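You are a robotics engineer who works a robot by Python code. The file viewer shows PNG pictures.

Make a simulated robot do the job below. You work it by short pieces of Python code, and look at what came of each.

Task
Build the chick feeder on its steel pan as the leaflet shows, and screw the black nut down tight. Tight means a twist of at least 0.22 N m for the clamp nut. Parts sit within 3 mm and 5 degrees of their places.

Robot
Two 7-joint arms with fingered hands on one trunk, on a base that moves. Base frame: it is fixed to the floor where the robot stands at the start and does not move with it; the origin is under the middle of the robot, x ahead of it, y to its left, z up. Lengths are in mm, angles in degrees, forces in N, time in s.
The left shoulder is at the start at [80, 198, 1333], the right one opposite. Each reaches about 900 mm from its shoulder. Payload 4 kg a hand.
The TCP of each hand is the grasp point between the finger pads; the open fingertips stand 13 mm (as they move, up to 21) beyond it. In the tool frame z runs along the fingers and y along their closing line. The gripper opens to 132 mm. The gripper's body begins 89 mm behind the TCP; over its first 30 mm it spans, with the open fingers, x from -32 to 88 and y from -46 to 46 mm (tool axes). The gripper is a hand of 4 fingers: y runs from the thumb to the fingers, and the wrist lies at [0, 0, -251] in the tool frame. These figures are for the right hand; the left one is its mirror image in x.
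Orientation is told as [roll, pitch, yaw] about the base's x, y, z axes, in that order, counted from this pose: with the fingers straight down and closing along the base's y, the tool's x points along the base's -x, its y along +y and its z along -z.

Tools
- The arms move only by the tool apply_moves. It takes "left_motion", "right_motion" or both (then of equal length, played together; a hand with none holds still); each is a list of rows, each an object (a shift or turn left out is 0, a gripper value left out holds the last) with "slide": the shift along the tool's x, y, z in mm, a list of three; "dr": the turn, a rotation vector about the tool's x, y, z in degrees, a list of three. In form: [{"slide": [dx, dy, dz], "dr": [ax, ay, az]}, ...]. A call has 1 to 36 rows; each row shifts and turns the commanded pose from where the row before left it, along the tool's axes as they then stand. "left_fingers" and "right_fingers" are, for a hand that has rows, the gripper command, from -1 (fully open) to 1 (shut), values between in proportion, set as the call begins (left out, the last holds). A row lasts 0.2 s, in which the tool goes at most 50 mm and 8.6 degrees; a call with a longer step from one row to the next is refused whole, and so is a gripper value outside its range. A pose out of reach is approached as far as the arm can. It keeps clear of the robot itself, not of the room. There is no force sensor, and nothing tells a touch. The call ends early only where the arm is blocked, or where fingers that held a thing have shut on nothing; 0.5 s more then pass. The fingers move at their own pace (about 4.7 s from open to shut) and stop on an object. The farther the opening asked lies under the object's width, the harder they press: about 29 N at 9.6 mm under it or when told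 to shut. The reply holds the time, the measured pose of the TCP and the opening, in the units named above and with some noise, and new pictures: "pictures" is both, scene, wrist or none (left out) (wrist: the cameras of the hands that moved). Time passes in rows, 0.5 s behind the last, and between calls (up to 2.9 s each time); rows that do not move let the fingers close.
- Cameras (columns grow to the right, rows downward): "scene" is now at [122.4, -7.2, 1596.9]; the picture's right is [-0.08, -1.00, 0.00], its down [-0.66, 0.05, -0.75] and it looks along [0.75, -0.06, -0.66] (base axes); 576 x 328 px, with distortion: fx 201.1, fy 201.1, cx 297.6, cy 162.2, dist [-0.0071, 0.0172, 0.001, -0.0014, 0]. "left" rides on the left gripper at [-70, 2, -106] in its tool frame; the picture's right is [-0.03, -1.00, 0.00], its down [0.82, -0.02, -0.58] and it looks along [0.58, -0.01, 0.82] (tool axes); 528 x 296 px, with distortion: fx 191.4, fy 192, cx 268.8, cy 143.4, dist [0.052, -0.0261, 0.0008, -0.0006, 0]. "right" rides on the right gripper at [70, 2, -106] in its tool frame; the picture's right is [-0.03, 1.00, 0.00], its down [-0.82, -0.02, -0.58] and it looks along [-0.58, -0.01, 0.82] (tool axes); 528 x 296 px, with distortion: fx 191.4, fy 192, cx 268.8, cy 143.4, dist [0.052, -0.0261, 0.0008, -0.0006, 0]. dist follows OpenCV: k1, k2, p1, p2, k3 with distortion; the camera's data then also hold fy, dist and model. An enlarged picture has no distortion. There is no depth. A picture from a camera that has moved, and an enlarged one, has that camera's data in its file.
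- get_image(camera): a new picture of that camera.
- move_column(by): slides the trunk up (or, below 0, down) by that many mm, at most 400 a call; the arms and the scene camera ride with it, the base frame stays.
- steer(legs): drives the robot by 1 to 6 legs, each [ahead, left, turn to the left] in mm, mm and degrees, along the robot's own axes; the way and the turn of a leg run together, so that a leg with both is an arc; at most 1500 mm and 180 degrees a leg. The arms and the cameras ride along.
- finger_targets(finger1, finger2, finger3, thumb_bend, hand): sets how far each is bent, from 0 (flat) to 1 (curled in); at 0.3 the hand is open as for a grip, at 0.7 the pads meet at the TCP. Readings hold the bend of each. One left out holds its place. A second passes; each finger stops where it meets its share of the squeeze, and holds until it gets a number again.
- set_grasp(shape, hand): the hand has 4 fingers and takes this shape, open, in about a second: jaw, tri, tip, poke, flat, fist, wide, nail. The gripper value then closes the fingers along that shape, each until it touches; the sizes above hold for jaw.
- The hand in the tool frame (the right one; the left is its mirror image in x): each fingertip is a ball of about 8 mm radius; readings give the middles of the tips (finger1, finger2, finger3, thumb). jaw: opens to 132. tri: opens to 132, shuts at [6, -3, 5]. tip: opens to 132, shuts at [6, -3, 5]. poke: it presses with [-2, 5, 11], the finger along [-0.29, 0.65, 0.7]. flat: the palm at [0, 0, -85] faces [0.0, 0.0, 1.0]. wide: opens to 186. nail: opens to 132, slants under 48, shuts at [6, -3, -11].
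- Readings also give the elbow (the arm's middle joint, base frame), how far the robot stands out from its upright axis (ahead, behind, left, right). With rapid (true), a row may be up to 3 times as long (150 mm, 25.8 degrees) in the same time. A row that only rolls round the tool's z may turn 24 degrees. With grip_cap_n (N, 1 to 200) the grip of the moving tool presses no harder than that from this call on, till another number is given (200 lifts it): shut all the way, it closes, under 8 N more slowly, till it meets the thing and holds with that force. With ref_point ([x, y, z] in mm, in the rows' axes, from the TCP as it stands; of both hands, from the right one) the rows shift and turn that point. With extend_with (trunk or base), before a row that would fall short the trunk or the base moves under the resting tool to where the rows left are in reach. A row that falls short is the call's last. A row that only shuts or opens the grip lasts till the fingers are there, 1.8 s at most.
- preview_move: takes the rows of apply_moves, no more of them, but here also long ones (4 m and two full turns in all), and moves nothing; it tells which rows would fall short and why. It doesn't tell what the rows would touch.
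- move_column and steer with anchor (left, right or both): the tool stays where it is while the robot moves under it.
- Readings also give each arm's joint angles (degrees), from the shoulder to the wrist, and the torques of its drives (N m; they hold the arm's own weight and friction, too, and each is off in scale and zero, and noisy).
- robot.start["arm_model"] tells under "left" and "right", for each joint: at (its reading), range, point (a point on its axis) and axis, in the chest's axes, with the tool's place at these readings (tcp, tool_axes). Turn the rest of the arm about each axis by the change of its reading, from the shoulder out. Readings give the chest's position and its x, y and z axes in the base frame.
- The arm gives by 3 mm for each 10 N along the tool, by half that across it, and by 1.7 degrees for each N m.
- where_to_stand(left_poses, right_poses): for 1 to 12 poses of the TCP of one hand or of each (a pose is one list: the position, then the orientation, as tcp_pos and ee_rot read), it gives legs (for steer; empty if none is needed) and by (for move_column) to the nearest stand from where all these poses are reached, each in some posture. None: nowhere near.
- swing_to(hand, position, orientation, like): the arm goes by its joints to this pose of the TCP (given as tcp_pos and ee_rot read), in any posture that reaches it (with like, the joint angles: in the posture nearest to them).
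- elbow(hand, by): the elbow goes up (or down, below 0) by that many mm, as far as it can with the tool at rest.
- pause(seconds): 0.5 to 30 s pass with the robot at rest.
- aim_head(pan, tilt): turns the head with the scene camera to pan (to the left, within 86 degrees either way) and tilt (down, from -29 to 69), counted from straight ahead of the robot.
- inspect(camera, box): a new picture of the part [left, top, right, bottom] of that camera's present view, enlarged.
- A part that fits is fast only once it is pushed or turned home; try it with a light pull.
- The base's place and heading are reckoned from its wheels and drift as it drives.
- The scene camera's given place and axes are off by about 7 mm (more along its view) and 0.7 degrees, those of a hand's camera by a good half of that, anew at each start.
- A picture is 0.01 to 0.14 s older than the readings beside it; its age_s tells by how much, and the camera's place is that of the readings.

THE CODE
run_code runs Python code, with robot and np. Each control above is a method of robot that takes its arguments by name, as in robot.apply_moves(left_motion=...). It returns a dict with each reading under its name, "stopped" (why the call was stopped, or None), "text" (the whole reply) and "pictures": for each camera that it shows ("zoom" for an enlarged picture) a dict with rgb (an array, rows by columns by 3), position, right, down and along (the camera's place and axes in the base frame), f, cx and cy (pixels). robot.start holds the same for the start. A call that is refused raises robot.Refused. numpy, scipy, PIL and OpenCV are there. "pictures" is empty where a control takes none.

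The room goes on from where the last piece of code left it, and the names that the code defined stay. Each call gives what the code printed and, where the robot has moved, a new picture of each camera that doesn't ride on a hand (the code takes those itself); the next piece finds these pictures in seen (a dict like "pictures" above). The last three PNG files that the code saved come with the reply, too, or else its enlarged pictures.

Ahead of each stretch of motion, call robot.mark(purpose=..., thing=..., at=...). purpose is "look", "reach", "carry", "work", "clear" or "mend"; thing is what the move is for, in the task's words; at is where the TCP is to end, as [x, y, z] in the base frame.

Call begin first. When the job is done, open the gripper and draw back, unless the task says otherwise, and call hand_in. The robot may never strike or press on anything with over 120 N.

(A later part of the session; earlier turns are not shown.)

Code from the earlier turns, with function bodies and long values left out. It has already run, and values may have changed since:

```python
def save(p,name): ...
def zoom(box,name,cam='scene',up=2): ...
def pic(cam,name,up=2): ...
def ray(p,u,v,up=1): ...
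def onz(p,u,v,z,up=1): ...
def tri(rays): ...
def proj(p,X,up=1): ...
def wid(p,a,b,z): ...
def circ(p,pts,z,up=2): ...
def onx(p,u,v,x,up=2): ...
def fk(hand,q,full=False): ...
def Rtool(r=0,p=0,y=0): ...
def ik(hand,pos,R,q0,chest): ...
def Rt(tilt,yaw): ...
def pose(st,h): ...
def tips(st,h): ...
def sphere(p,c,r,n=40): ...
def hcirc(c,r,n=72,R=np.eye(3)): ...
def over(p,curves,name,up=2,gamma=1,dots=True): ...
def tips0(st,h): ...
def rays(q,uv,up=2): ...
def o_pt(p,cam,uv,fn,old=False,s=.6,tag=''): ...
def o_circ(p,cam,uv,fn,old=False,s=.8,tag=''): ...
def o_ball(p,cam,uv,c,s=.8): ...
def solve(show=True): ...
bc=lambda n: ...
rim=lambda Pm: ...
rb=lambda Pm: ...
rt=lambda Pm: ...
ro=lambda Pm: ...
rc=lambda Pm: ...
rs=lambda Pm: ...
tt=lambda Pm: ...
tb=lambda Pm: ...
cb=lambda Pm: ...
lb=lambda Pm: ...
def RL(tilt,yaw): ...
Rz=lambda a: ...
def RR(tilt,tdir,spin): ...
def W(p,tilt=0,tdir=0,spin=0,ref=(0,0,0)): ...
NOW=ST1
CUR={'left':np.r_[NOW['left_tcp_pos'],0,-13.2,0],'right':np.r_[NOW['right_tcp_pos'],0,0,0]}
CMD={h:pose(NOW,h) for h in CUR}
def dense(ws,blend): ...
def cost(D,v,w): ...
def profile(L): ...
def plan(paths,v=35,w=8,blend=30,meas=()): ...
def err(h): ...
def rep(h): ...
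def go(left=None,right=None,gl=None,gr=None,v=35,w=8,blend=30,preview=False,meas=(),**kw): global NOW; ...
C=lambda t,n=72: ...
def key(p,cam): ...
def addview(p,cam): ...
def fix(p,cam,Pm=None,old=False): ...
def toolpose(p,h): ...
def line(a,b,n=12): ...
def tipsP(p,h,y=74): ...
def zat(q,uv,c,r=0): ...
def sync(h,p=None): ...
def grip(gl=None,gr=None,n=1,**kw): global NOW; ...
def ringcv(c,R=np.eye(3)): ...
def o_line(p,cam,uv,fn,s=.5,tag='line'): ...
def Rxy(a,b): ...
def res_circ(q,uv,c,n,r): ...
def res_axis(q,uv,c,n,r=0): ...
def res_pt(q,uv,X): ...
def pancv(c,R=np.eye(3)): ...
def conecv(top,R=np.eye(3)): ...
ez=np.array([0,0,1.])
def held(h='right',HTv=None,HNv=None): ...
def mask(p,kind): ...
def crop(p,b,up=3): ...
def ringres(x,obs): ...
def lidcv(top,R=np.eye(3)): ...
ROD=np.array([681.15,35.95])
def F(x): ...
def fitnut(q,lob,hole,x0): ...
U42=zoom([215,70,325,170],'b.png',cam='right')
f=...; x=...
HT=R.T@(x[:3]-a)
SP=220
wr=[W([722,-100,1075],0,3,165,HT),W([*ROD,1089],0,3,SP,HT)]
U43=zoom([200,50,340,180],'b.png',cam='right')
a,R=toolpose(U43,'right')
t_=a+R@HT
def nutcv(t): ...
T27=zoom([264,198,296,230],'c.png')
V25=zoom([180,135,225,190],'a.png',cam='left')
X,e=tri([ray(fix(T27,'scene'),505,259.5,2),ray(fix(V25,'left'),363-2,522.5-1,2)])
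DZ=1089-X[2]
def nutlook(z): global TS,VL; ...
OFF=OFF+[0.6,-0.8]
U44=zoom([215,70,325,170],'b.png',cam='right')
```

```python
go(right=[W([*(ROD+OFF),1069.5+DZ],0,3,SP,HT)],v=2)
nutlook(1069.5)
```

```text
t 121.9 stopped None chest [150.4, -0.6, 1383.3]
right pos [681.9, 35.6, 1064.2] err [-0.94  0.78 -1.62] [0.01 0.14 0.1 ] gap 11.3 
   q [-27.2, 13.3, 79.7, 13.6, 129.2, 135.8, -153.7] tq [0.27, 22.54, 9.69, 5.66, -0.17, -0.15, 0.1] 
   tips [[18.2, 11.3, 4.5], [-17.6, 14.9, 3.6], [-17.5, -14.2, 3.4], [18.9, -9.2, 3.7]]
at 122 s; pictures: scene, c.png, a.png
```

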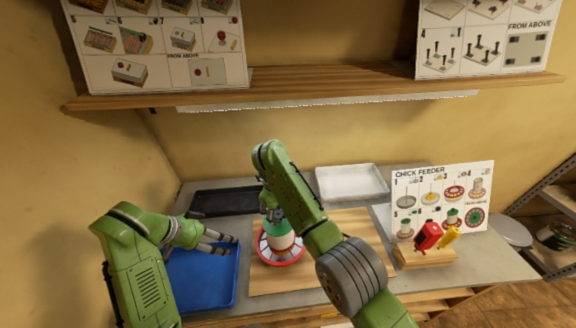

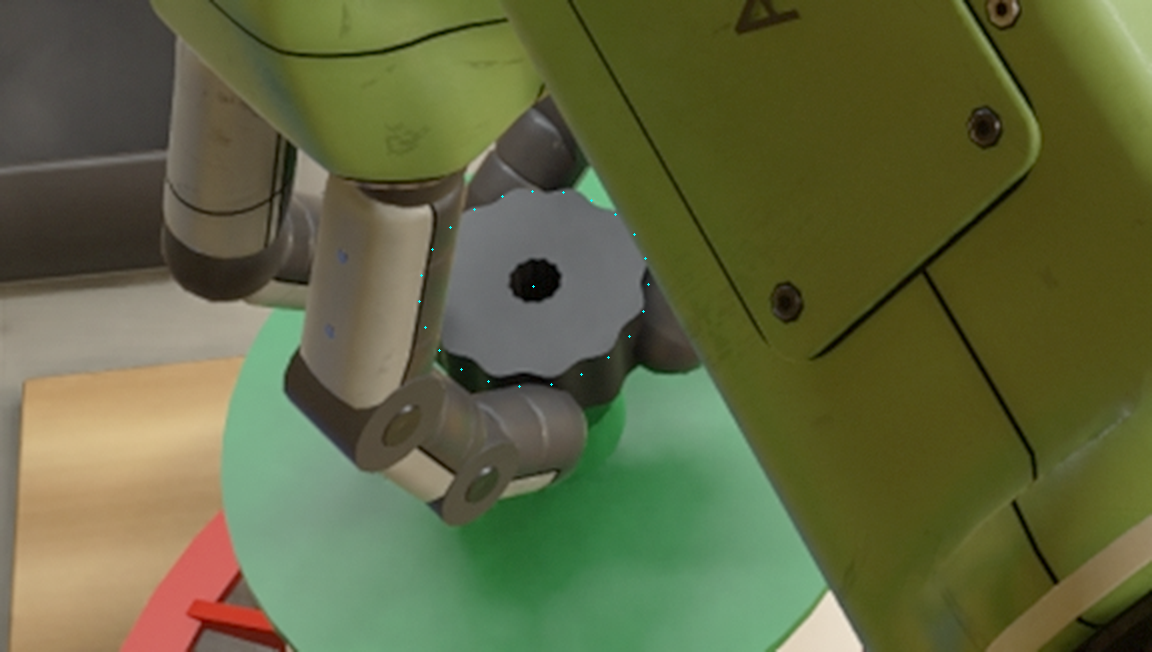

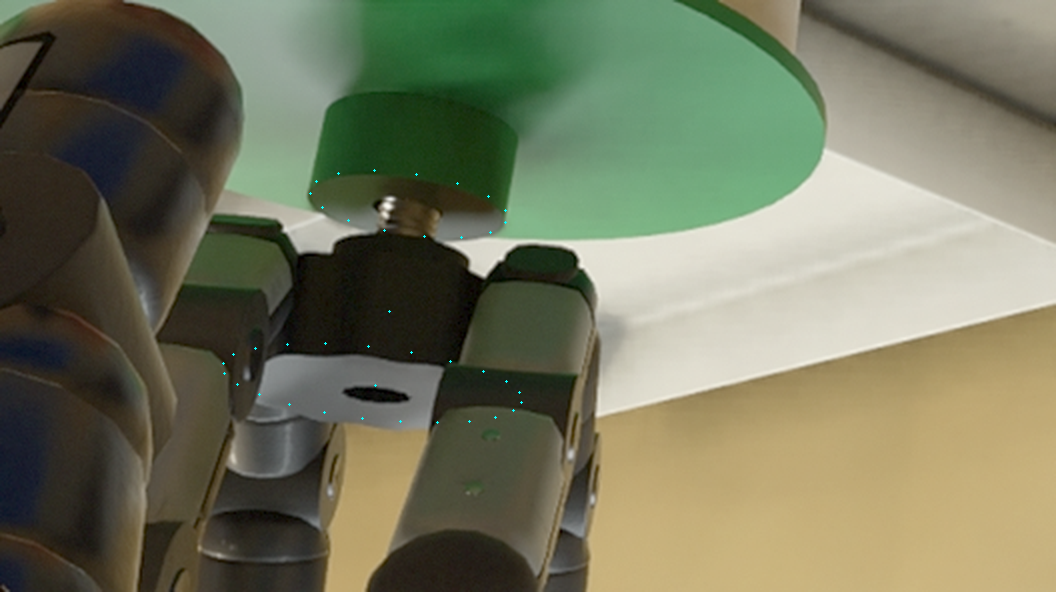

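```python
go(right=[W([*(ROD+OFF),1066+DZ],0,3,SP,HT)],v=2)
VL=zoom([180,135,225,190],'a.png',cam='left');over(fix(VL,'left'),nutcv([*ROD,1066])[2:],'a.png',gamma=.6)
```

```text
t 123.2 stopped None chest [149.8, 0.6, 1383.1]
right pos [682.4, 36.2, 1062.9] err [-0.44  1.38  0.58] [0.08 0.06 0.1 ] gap 11.8 
   q [-27.1, 13.2, 79.3, 14.0, 129.6, 135.2, -153.4] tq [0.36, 20.25, 7.94, 4.31, 0.01, -0.24, 0.04] 
   tips [[18.2, 11.3, 4.5], [-17.6, 14.9, 3.6], [-17.5, -14.2, 3.4], [18.9, -9.2, 3.7]]
at 123 s; pictures: scene, a.png
```

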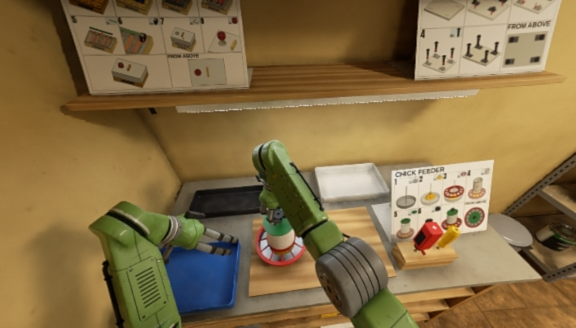

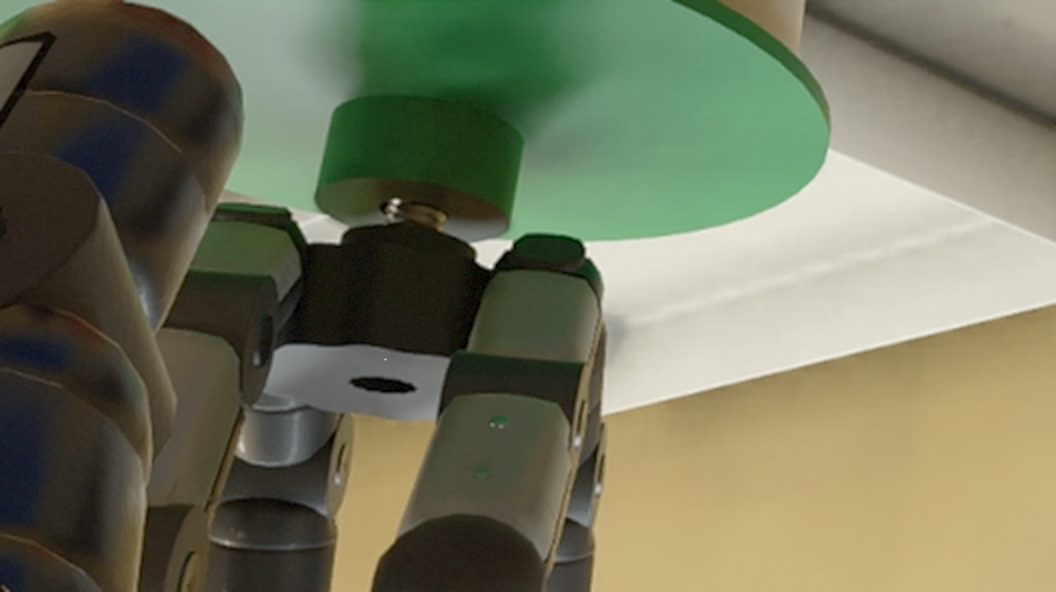

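```python
REF=np.array([-1.7,0.9,0.])
def roll(deg,step=22,ref=None,gr=None,**kw):
    global NOW
    ref=REF if ref is None else np.array(ref,float)
    u=np.diff(np.r_[0,profile(abs(deg)/step)])*deg
    a={'right_motion':[{'dr':[0,0,float(d)]} for d in u]}
    if np.abs(ref).max()>0:a['ref_point']=ref.tolist()
    if gr is not None:a['right_fingers']=float(1-gr/66)
    NOW=robot.apply_moves(**a,**kw)
    p,R=CMD['right'];R2=R@Rz(deg);p=p+R@ref-R2@ref;CMD['right']=(p,R2);CUR['right'][:3]=p;CUR['right'][5]-=deg
    print('t',NOW['time'],'stopped',NOW['stopped'],'spin',CUR['right'][5]);rep('right')
    if NOW['stopped']: raise RuntimeError(NOW['text'])
def two(name='a.png'):
    global VL,UR,TS
    VL=zoom([185,138,220,175],name,cam='left');over(VL,[],name,gamma=.6)
    UR=zoom([200,50,340,180],'b.png',cam='right');over(UR,[],'b.png',gamma=.7)
    TS=zoom([250,200,315,270],'c.png')
robot.mark(purpose='work',thing='black nut',at=CUR['right'][:3].round().tolist())
roll(150,step=16)
two()
```

```text
t 126.1 stopped None spin 70.0
right pos [681.3, 32.5, 1062.4] err [-1.08  1.36  0.08] [ 0.12 -0.26  0.3 ] gap 13.4 
   q [-26.8, 13.8, 62.6, 38.5, 116.1, 152.5, -17.2] tq [-0.28, 19.62, 8.34, 3.95, 0.32, 0.39, 0.03] 
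   tips [[18.2, 11.3, 4.5], [-17.6, 14.9, 3.6], [-17.5, -14.2, 3.4], [18.9, -9.2, 3.7]]
at 126 s; pictures: scene, a.png, b.png, c.png
```

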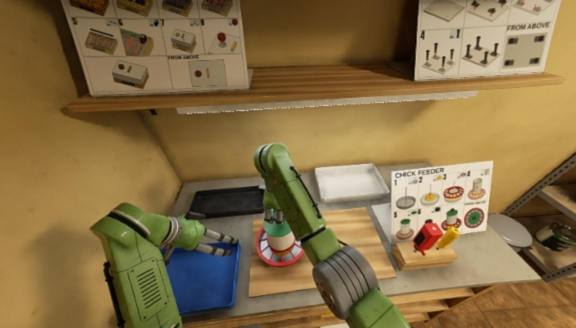

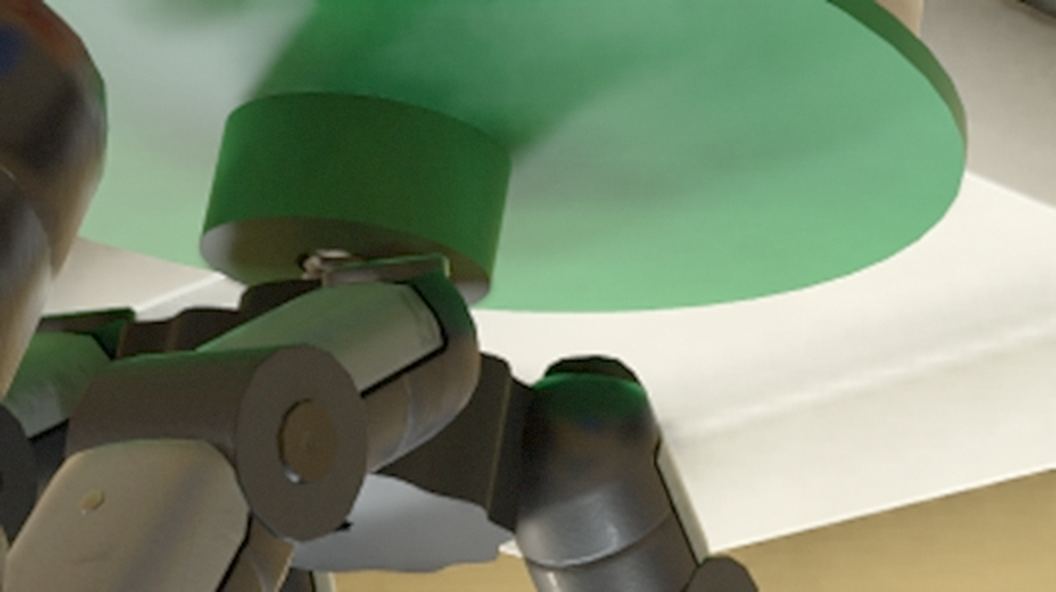

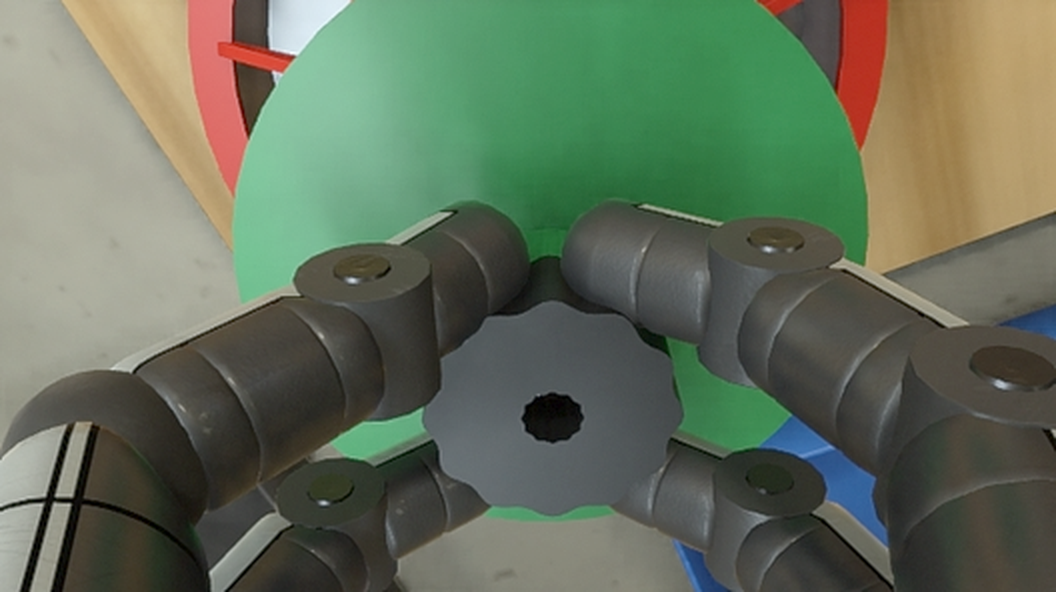

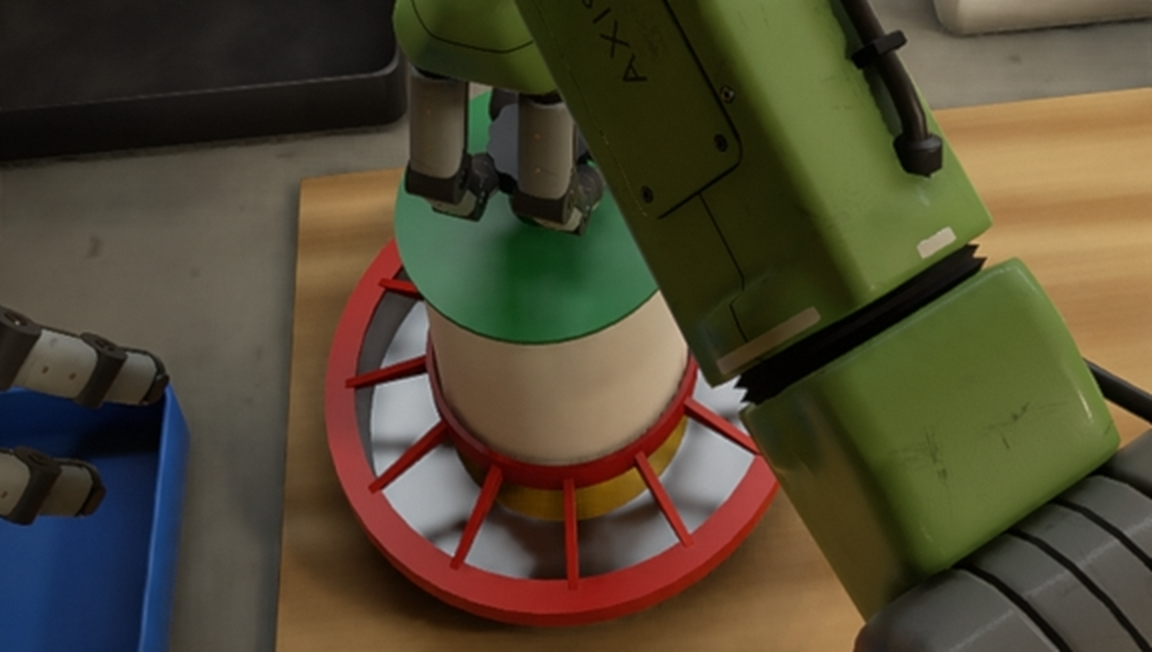

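```python
roll(170,step=20)
two()
```

```text
t 128.8 stopped None spin -100.0
right pos [678.9, 35.8, 1061.6] err [-2.63  0.93 -0.72] [-0.03  0.41  0.5 ] gap 13.1 
   q [-27.3, 17.6, 52.1, 48.5, 104.6, 165.2, 141.5] tq [-0.76, 22.1, 8.78, 5.25, 0.75, 0.3, 0.05] 
   tips [[17.7, 11.6, 2.5], [-17.6, 14.9, 3.6], [-17.5, -14.2, 3.4], [16.9, -9.3, 4.3]]
at 129 s; pictures: scene, a.png, b.png, c.png
```

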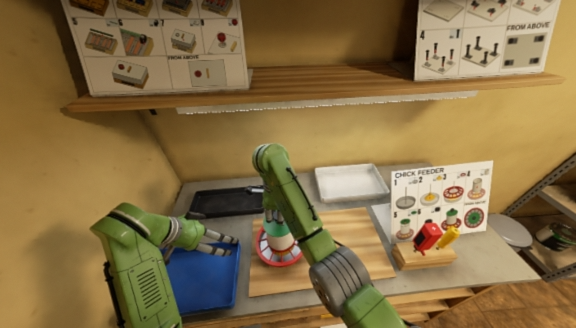

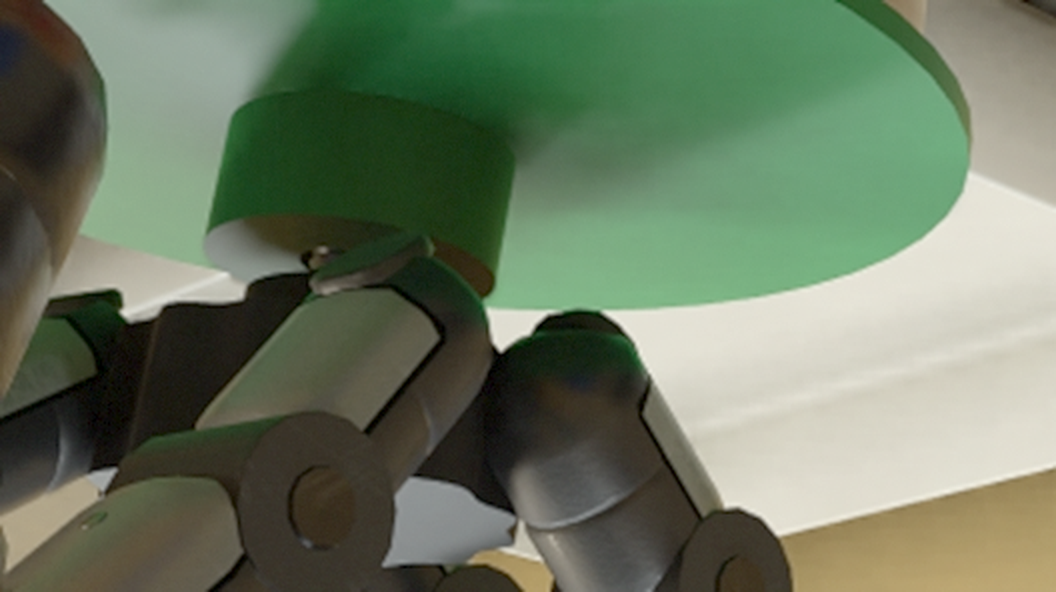

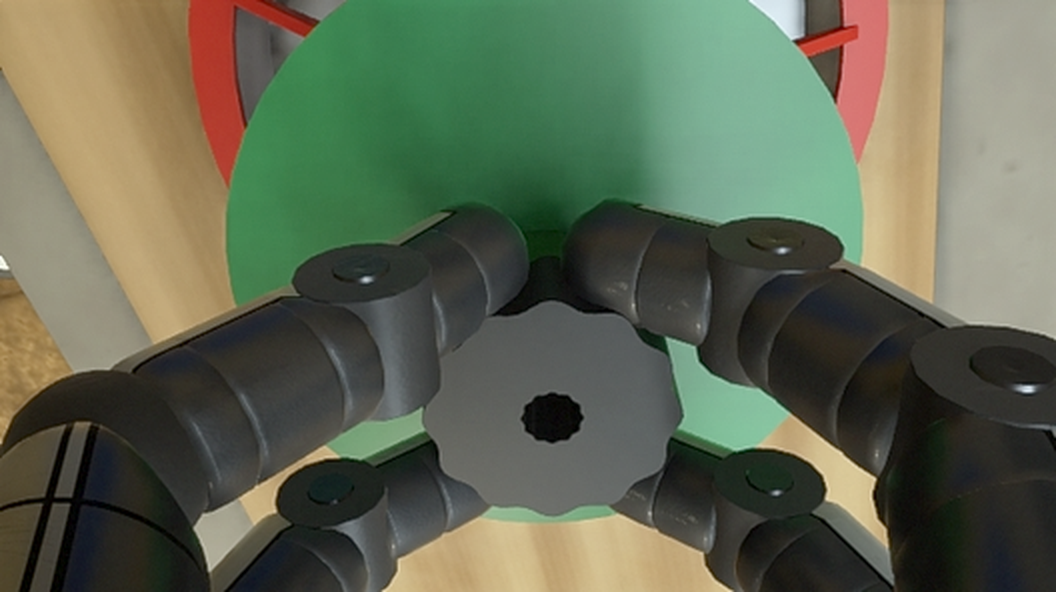

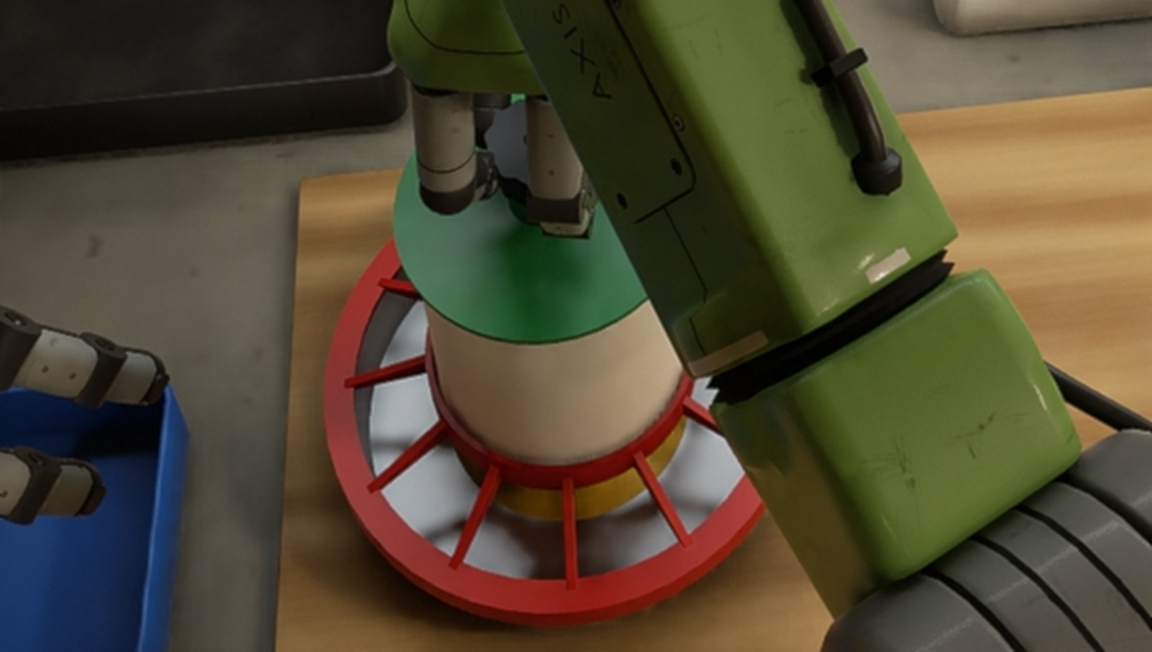

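```python
grip(gr=40)
roll(-300,step=23.5)
two()
a,R=toolpose(UR,'right');over(fix(UR,'right'),[[a+R@[0,0,-3]]],'b.png',gamma=.7)
```

```text
t 130.3 stopped None
right pos [680.1, 35.7, 1060.8] err [-1.43  0.83 -1.52] [-0.13  0.43  0.6 ] gap 41.3 
   q [-27.3, 17.6, 52.0, 48.6, 104.6, 165.2, 141.4] tq [0.31, 23.44, 9.43, 5.4, 0.07, -0.04, 0.03] 
   tips [[17.6, 29.1, 4.7], [-18.2, 30.1, 5.3], [-17.6, -29.0, 5.2], [19.0, -27.9, 4.4]]
   bend [0.57, 0.58, 0.58, 0.58]
t 133.8 stopped None spin 200.0
right pos [681.2, 37.1, 1060.6] err [-2.21  2.63 -1.72] [0.02 0.22 0.5 ] gap 41.0 
   q [-27.2, 13.3, 79.4, 13.4, 129.7, 134.9, -133.5] tq [0.44, 22.14, 9.78, 5.92, -0.02, 0.05, 0.07] 
   tips [[18.4, 28.5, 5.0], [-18.0, 27.5, 4.6], [-17.6, -29.0, 5.2], [19.0, -27.9, 4.4]]
at 134 s; pictures: scene, a.png, c.png, b.png
```

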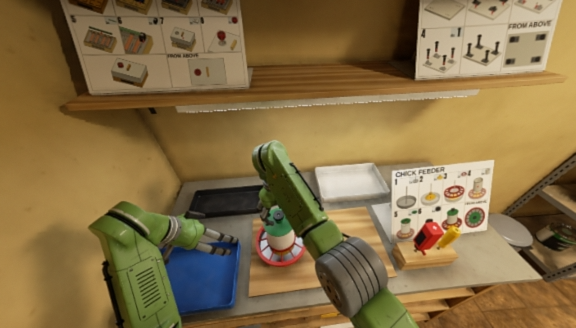

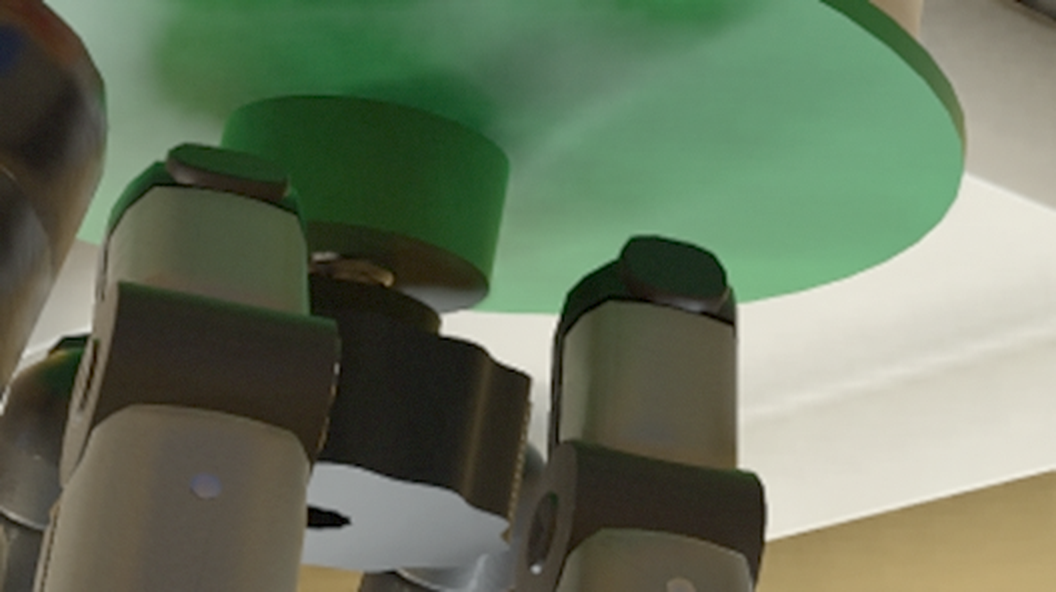

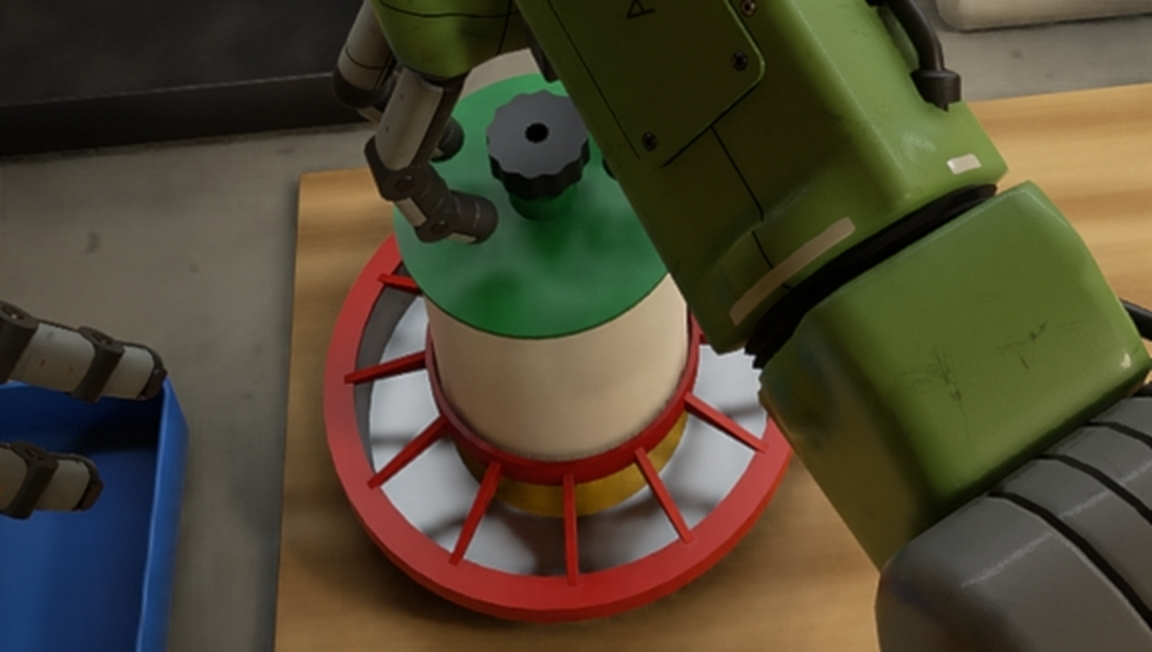

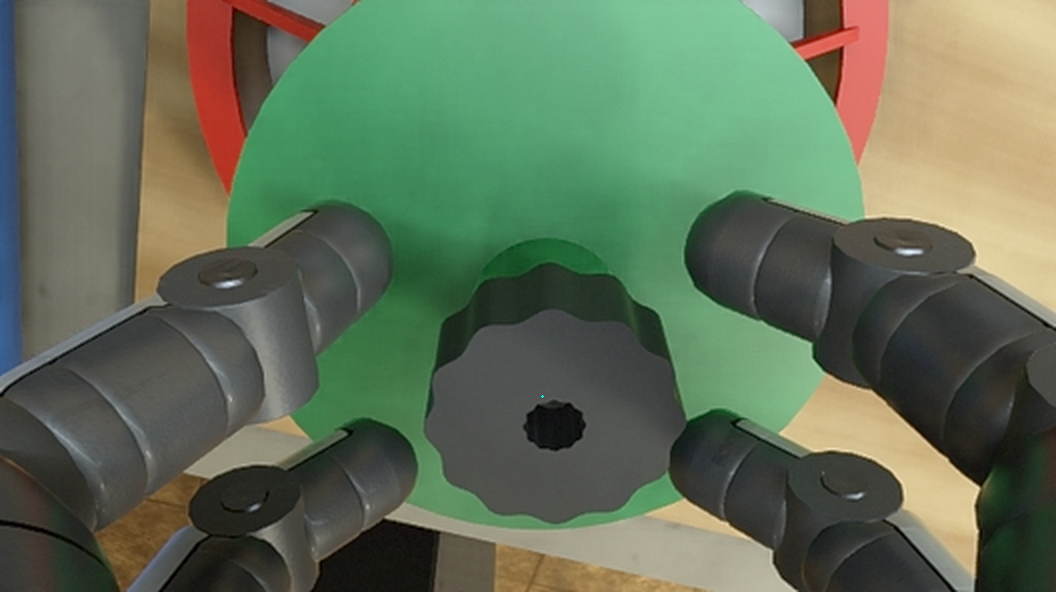

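```python
x,f=fitnut(fix(UR,'right'),[(553,309),(620,321),(671,366),(688,423),(668,475),(618,511),(557,524),(496,512),(445,477),(423,425),(440,366),(488,322)],(555,426),a);h=R.T@(x[:3]-a);print(x,h,np.abs(f).max())
def nudge(d,gr=None,**kw):
    global NOW
    a={'right_motion':[{'slide':[float(v) for v in d]}]+([{'slide':[0,0,0]}]*6 if gr is not None else [])}
    if gr is not None:a['right_fingers']=float(1-gr/66)
    NOW=robot.apply_moves(**a,**kw);p,R=CMD['right'];p=p+R@np.array(d,float);CMD['right']=(p,R);CUR['right'][:3]=p
    print('t',NOW['time'],'stopped',NOW['stopped']);rep('right')
nudge([h[0]+1.0,h[1]-0.3,0],gr=0,grip_cap_n=12)
U45=zoom([200,50,340,180],'d.png',cam='right');a,R=toolpose(U45,'right');over(fix(U45,'right'),[[a+R@[0,0,-5]]],'d.png',gamma=.7)
```

```text
[ 680.34   32.2  1068.1    -1.87   -0.9 ] [-2.76  1.61 -6.59] 0.1991766077194758
t 135.6 stopped None
right pos [682.1, 33.8, 1061.0] err [-0.1   1.16 -1.32] [0.06 0.13 0.3 ] gap 12.5 
   q [-27.0, 12.7, 80.0, 13.5, 129.6, 135.0, -133.6] tq [0.34, 21.65, 9.98, 5.97, 0.19, 0.0, 0.04] 
   tips [[17.3, 14.0, 5.2], [-17.9, 13.7, 4.7], [-18.7, -15.3, 4.6], [18.9, -13.5, 5.2]]
at 136 s; pictures: scene, d.png
```

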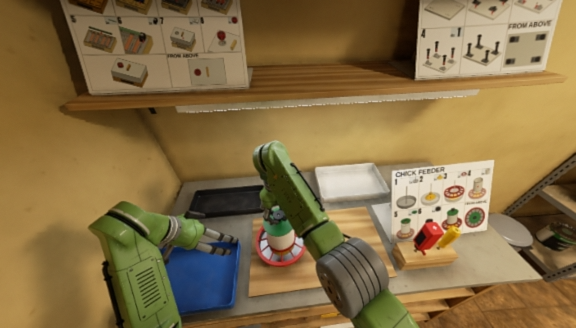

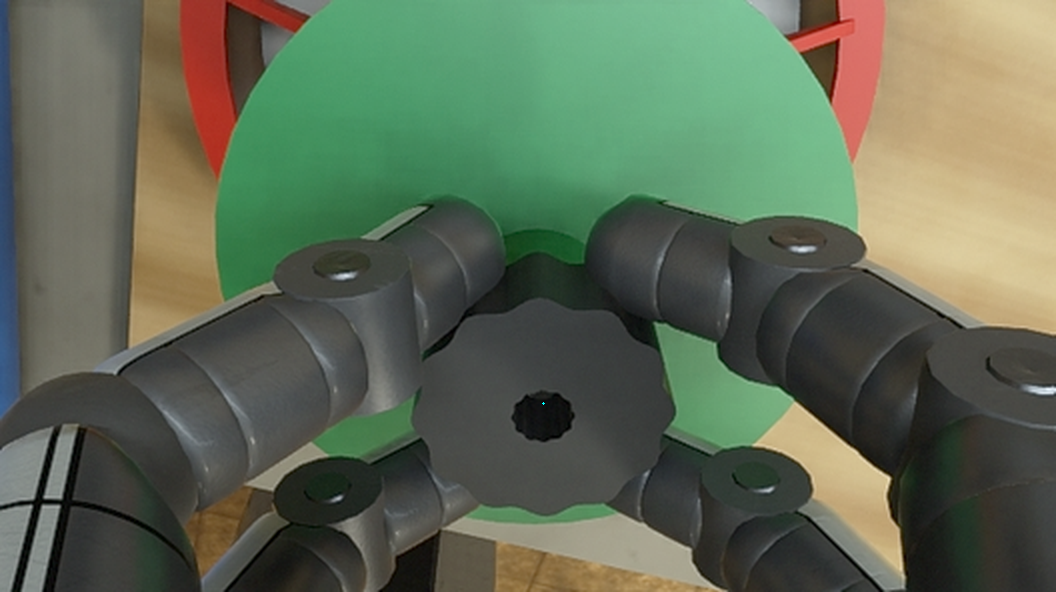

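```python
def roll(deg,step=22,dz=0,gr=None,**kw):
    global NOW
    u=np.diff(np.r_[0,profile(abs(deg)/step)])
    a={'right_motion':[{'dr':[0,0,float(d*deg)],'slide':[0,0,float(d*dz)]} for d in u]}
    if gr is not None:a['right_fingers']=float(1-gr/66)
    try: NOW=robot.apply_moves(**a,**kw)
    except robot.Refused as e:
        print('refused',e);dz=0
        for r_ in a['right_motion']: del r_['slide']
        NOW=robot.apply_moves(**a,**kw)
    p,R=CMD['right'];p=p+R[:,2]*dz;CMD['right']=(p,R@Rz(deg));CUR['right'][:3]=p;CUR['right'][5]-=deg
    print('t',NOW['time'],'stopped',NOW['stopped'],'spin',CUR['right'][5]);rep('right')
    if NOW['stopped']: raise RuntimeError(NOW['text'])
roll(300,step=20,dz=0.9)
two()
```

```text
t 139.7 stopped None spin -100.0
right pos [679.6, 33.5, 1060.0] err [-2.6   0.86 -1.42] [-0.13  0.43  0.4 ] gap 12.7 
   q [-27.0, 17.8, 50.1, 50.3, 104.6, 165.1, 141.4] tq [0.09, 23.02, 9.6, 5.58, 0.16, 0.09, 0.02] 
   tips [[17.9, 14.0, 3.3], [-17.9, 13.7, 4.7], [-18.3, -15.1, 3.9], [18.7, -11.8, 5.0]]
at 140 s; pictures: scene, a.png, b.png, c.png
```

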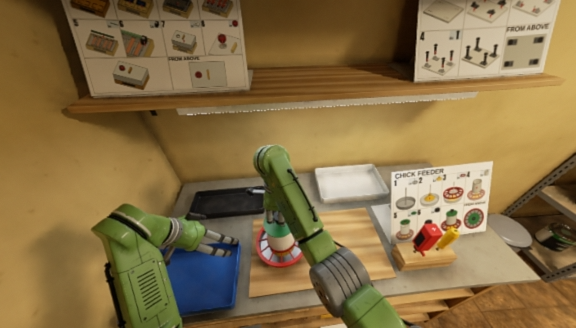

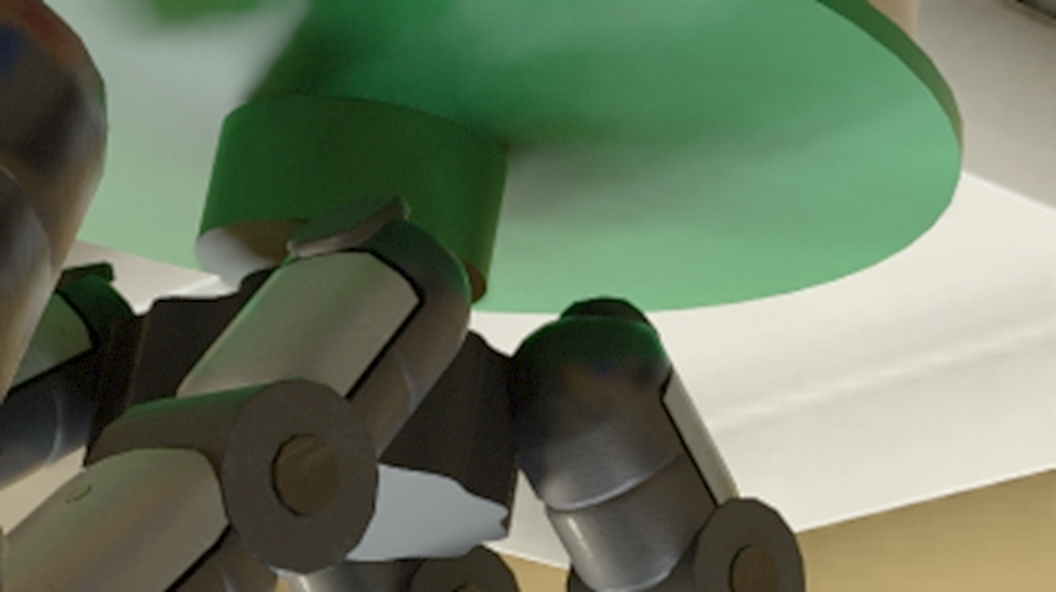

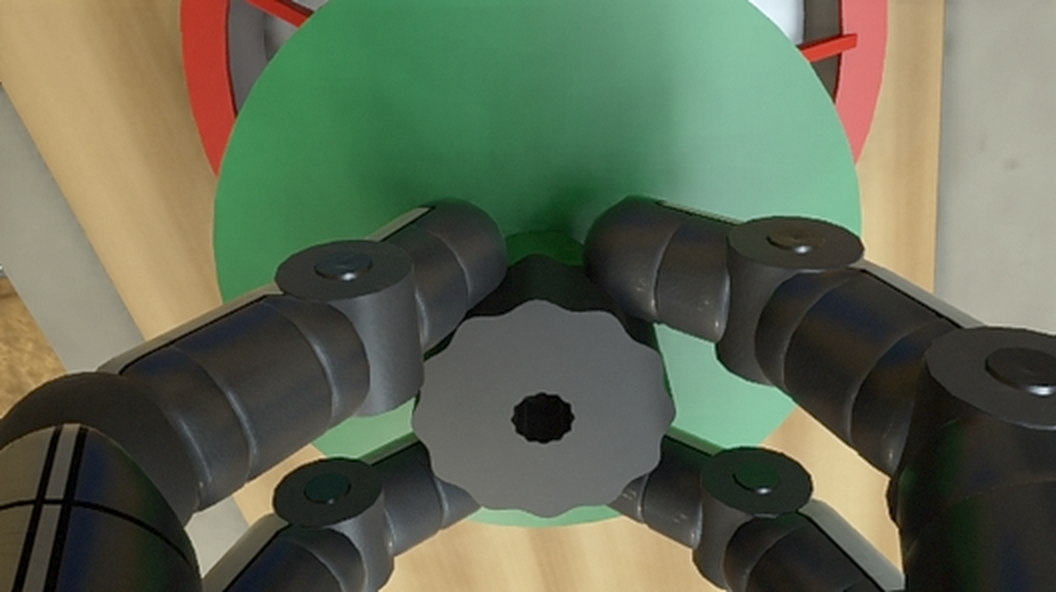

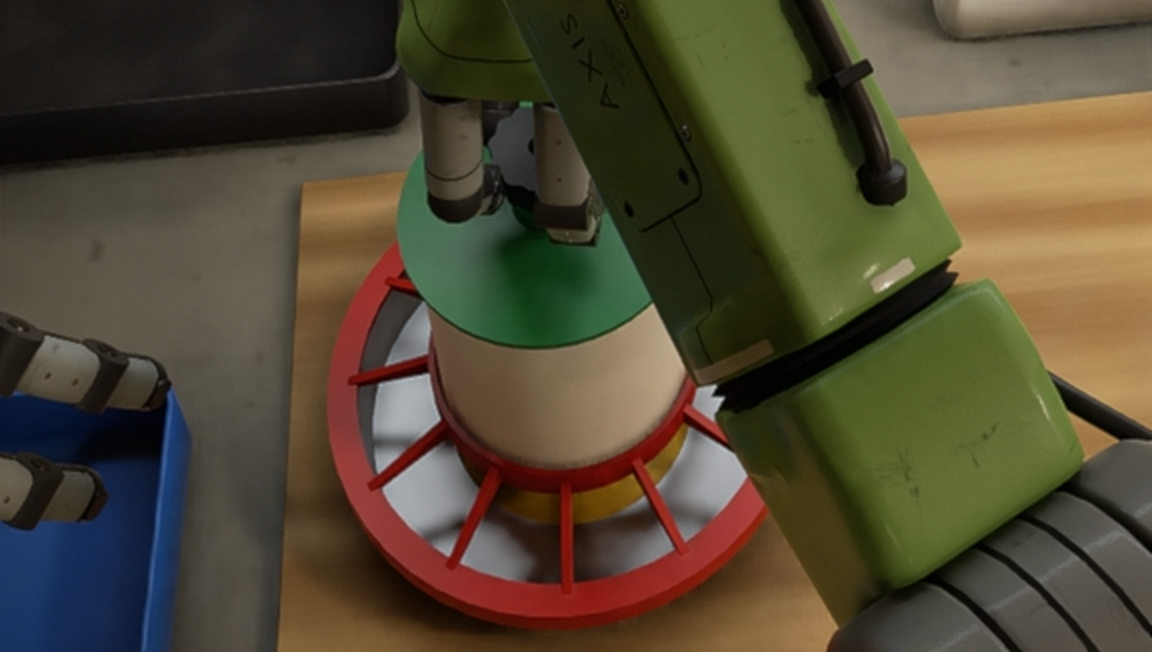

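```python
grip(gr=38)
two()
AX=np.array([680.3,32.5]);PLC=(-18,0,4)
cp=AX+93*np.array([np.cos(np.radians(164)),np.sin(np.radians(164))])
wl=[W([cp[0]-18,cp[1]+25,975],46,-16,164,PLC),W([*cp,922],46,-16,164,PLC)]
q0=np.array(NOW['left_joint angles'])
for s in wl+[W([*cp,908],46,-16,164,PLC)]:
    q0,e=ik('left',s[:3],RR(*s[3:]),q0,np.array(NOW['chest position']));print(q0.round(0),round(e,1))
pl=go(left=wl,preview=True,v=17,blend=30)
for i,s in enumerate(pl['left'][1]):
    y=max(8,73-14*0.2*(i+1));pts=s[:3]+np.array([[18,-y,5],[18,-max(y,48),-35],[18,y,5]])@RR(*s[3:]).T
    print(i,s[:3],np.linalg.norm(pts[:,:2]-AX,axis=1).round(0),pts[:,2].round(0))
```

```text
t 141.0 stopped None
right pos [680.5, 34.1, 1060.2] err [-1.7   1.46 -1.22] [-0.13  0.43  0.4 ] gap 39.3 
   q [-27.1, 17.6, 50.1, 50.4, 104.6, 165.2, 141.4] tq [0.19, 23.33, 9.53, 5.54, 0.02, 0.03, 0.03] 
   tips [[17.7, 28.3, 5.1], [-17.7, 28.0, 4.8], [-18.2, -27.2, 5.7], [18.4, -26.8, 5.9]]
   bend [0.58, 0.58, 0.59, 0.58]
[-21. -39.  27. 123. 154.  77.  73.] 0.0
[-26. -33.  22. 114. 153.  68.  82.] 0.0
[-26. -32.  21. 112. 154.  65.  84.] 0.0
rows [16] every row is in reach
left fingertips at the last pose, as now bent (base frame): [[571.0, -14.0, 922.0], [595.0, -21.0, 948.0], [634.0, 119.0, 948.0], [610.0, 126.0, 922.0]]
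0 [ 618.89  221.47 1084.69] [234. 247. 151.] [1090. 1124. 1090.]
1 [ 616.04  210.54 1077.4 ] [223. 236. 144.] [1083. 1117. 1083.]
2 [ 612.48  196.87 1068.29] [209. 223. 134.] [1074. 1107. 1074.]
3 [ 608.92  183.2  1059.18] [196. 211. 125.] [1065. 1098. 1065.]
4 [ 605.36  169.53 1050.07] [182. 198. 117.] [1057. 1089. 1057.]
5 [ 601.79  155.85 1040.96] [170. 186. 110.] [1048. 1080. 1048.]
6 [ 598.23  142.18 1031.85] [157. 175. 104.] [1039. 1070. 1039.]
7 [ 594.67  128.51 1022.74] [145. 164. 100.] [1031. 1061. 1031.]
8 [ 591.11  114.84 1013.63] [133. 154.  96.] [1022. 1052. 1022.]
9 [ 587.64  101.21 1004.43] [123. 147.  94.] [1013. 1042. 1013.]
10 [585.89  88.49 993.63] [113. 140.  92.] [1003. 1031. 1003.]
11 [586.81  77.66 980.86] [103. 132.  89.] [ 990. 1018.  990.]
12 [590.31  69.22 966.79] [ 93. 124.  85.] [ 976. 1004.  976.]
13 [595.22  62.34 952.26] [ 84. 116.  79.] [962. 990. 962.]
14 [598.51  57.77 942.57] [ 77. 110.  75.] [952. 980. 952.]
15 [600.16  55.48 937.73] [ 73. 107.  73.] [947. 975. 947.]
at 141 s; pictures: scene, a.png, b.png, c.png
```

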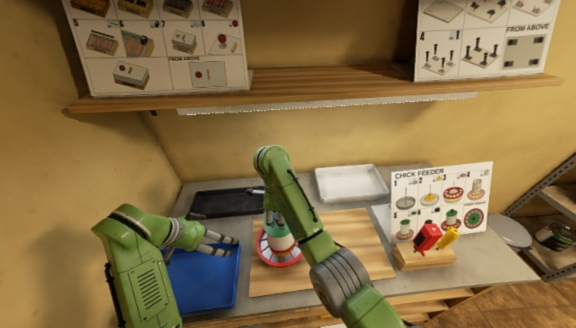

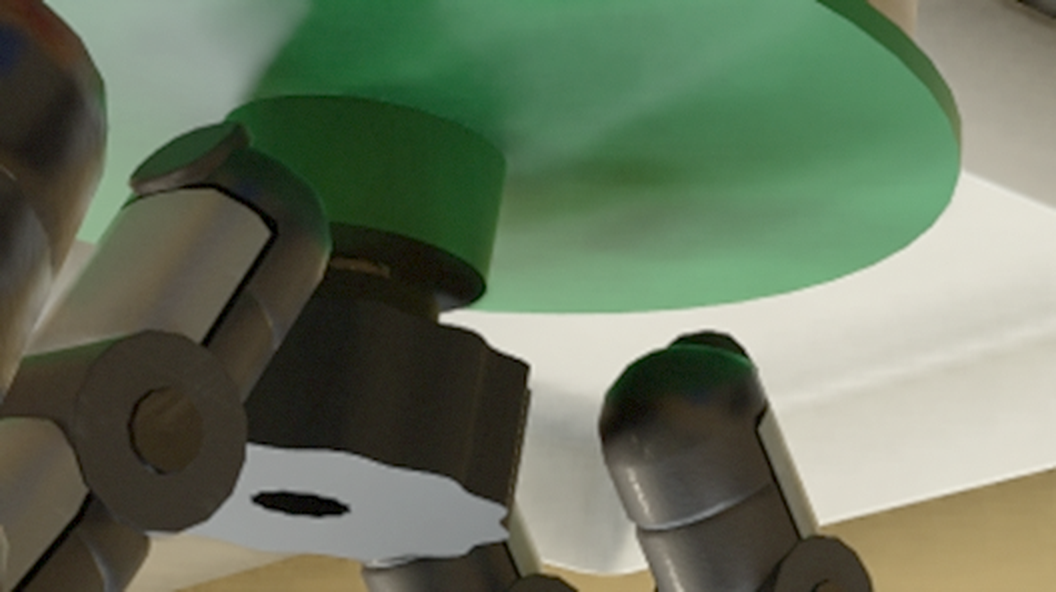

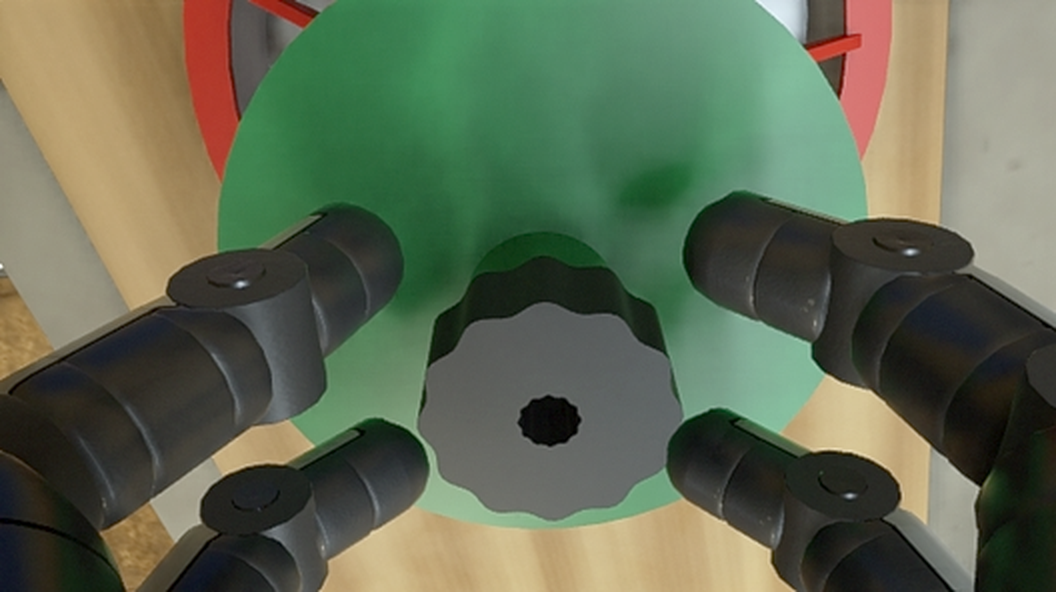

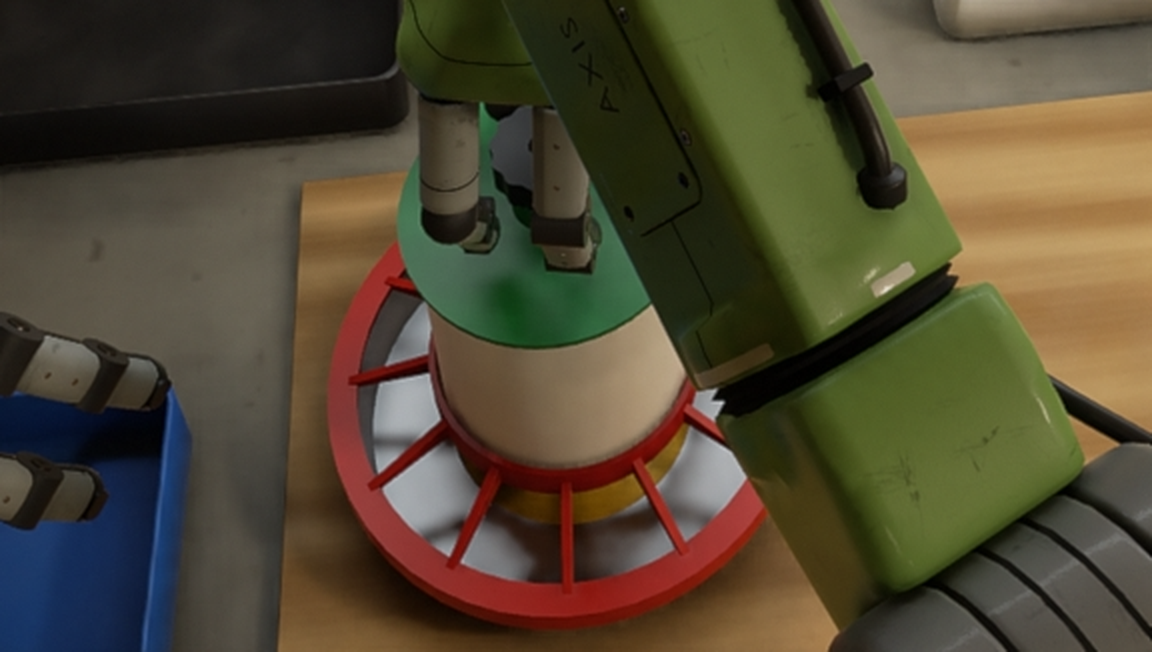

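```python
sync('left')
pl=plan({'left':wl},v=17,blend=30);rows,S=pl['left'];n=len(rows)
u=np.array([min(1,(i+1)/2.5,(n-i)/3) for i in range(n)]);u/=u.sum();print(n,u.max()*300)
robot.mark(purpose='reach',thing='chick feeder (to steady it by the red ring)',at=S[-1][:3].round().tolist())
NOW=robot.apply_moves(left_motion=rows,left_fingers=1.0,right_motion=[{'dr':[0,0,float(-300*d)]} for d in u])
CUR['left']=S[-1].copy();CMD['left']=(S[-1][:3].copy(),RR(*S[-1][3:]));CMD['right']=(CMD['right'][0],CMD['right'][1]@Rz(-300));CUR['right'][5]+=300
print(NOW['time'],NOW['stopped']);rep('left');rep('right')
VL=zoom([110,0,430,200],'a.png',cam='left');a,R=toolpose(VL,'left');print(a+R@PLC,cp);over(fix(VL,'left'),ringcv(np.r_[AX,921])[:1]+[[[*cp,904]]],'a.png',gamma=.7)
UR=zoom([200,50,340,180],'b.png',cam='right');a,R=toolpose(UR,'right');over(fix(UR,'right'),[[a+R@[-1,0,-6.5]]],'b.png',gamma=.7)
TS=zoom([245,205,315,275],'c.png');over(fix(TS,'scene'),ringcv(np.r_[AX,921])[:1],'c.png')
```

```text
sync left [-1.52  0.22 -0.4 ] [-0.38 -0.36  0.22]
16 21.126760563380284
144.7 None
left pos [598.6, 56.0, 935.5] err [-1.56  0.52 -2.23] [0.49 0.17 0.03] gap 33.8 
   q [-25.8, -30.6, 17.7, 117.2, 152.4, 69.6, 81.7] tq [-0.15, 2.34, 7.19, 8.06, -0.1, -0.66, 0.09] 
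   tips [[-18.2, 27.4, 4.9], [17.8, 21.5, 5.2], [18.0, -21.7, 4.7], [-18.0, -27.5, 4.2]]
right pos [681.0, 32.9, 1060.0] err [-1.2   0.26 -1.42] [-0.29  0.21  0.6 ] gap 38.9 
   q [-27.0, 12.5, 78.8, 14.5, 129.8, 134.6, -133.6] tq [0.58, 22.82, 9.99, 5.73, 0.03, 0.04, 0.05] 
   tips [[17.7, 28.3, 5.1], [-18.0, 26.9, 4.9], [-18.2, -27.2, 5.7], [18.4, -26.8, 5.9]]
[589.82  60.19 920.06] [590.9   58.13]
at 146 s; pictures: scene, a.png, b.png, c.png
```

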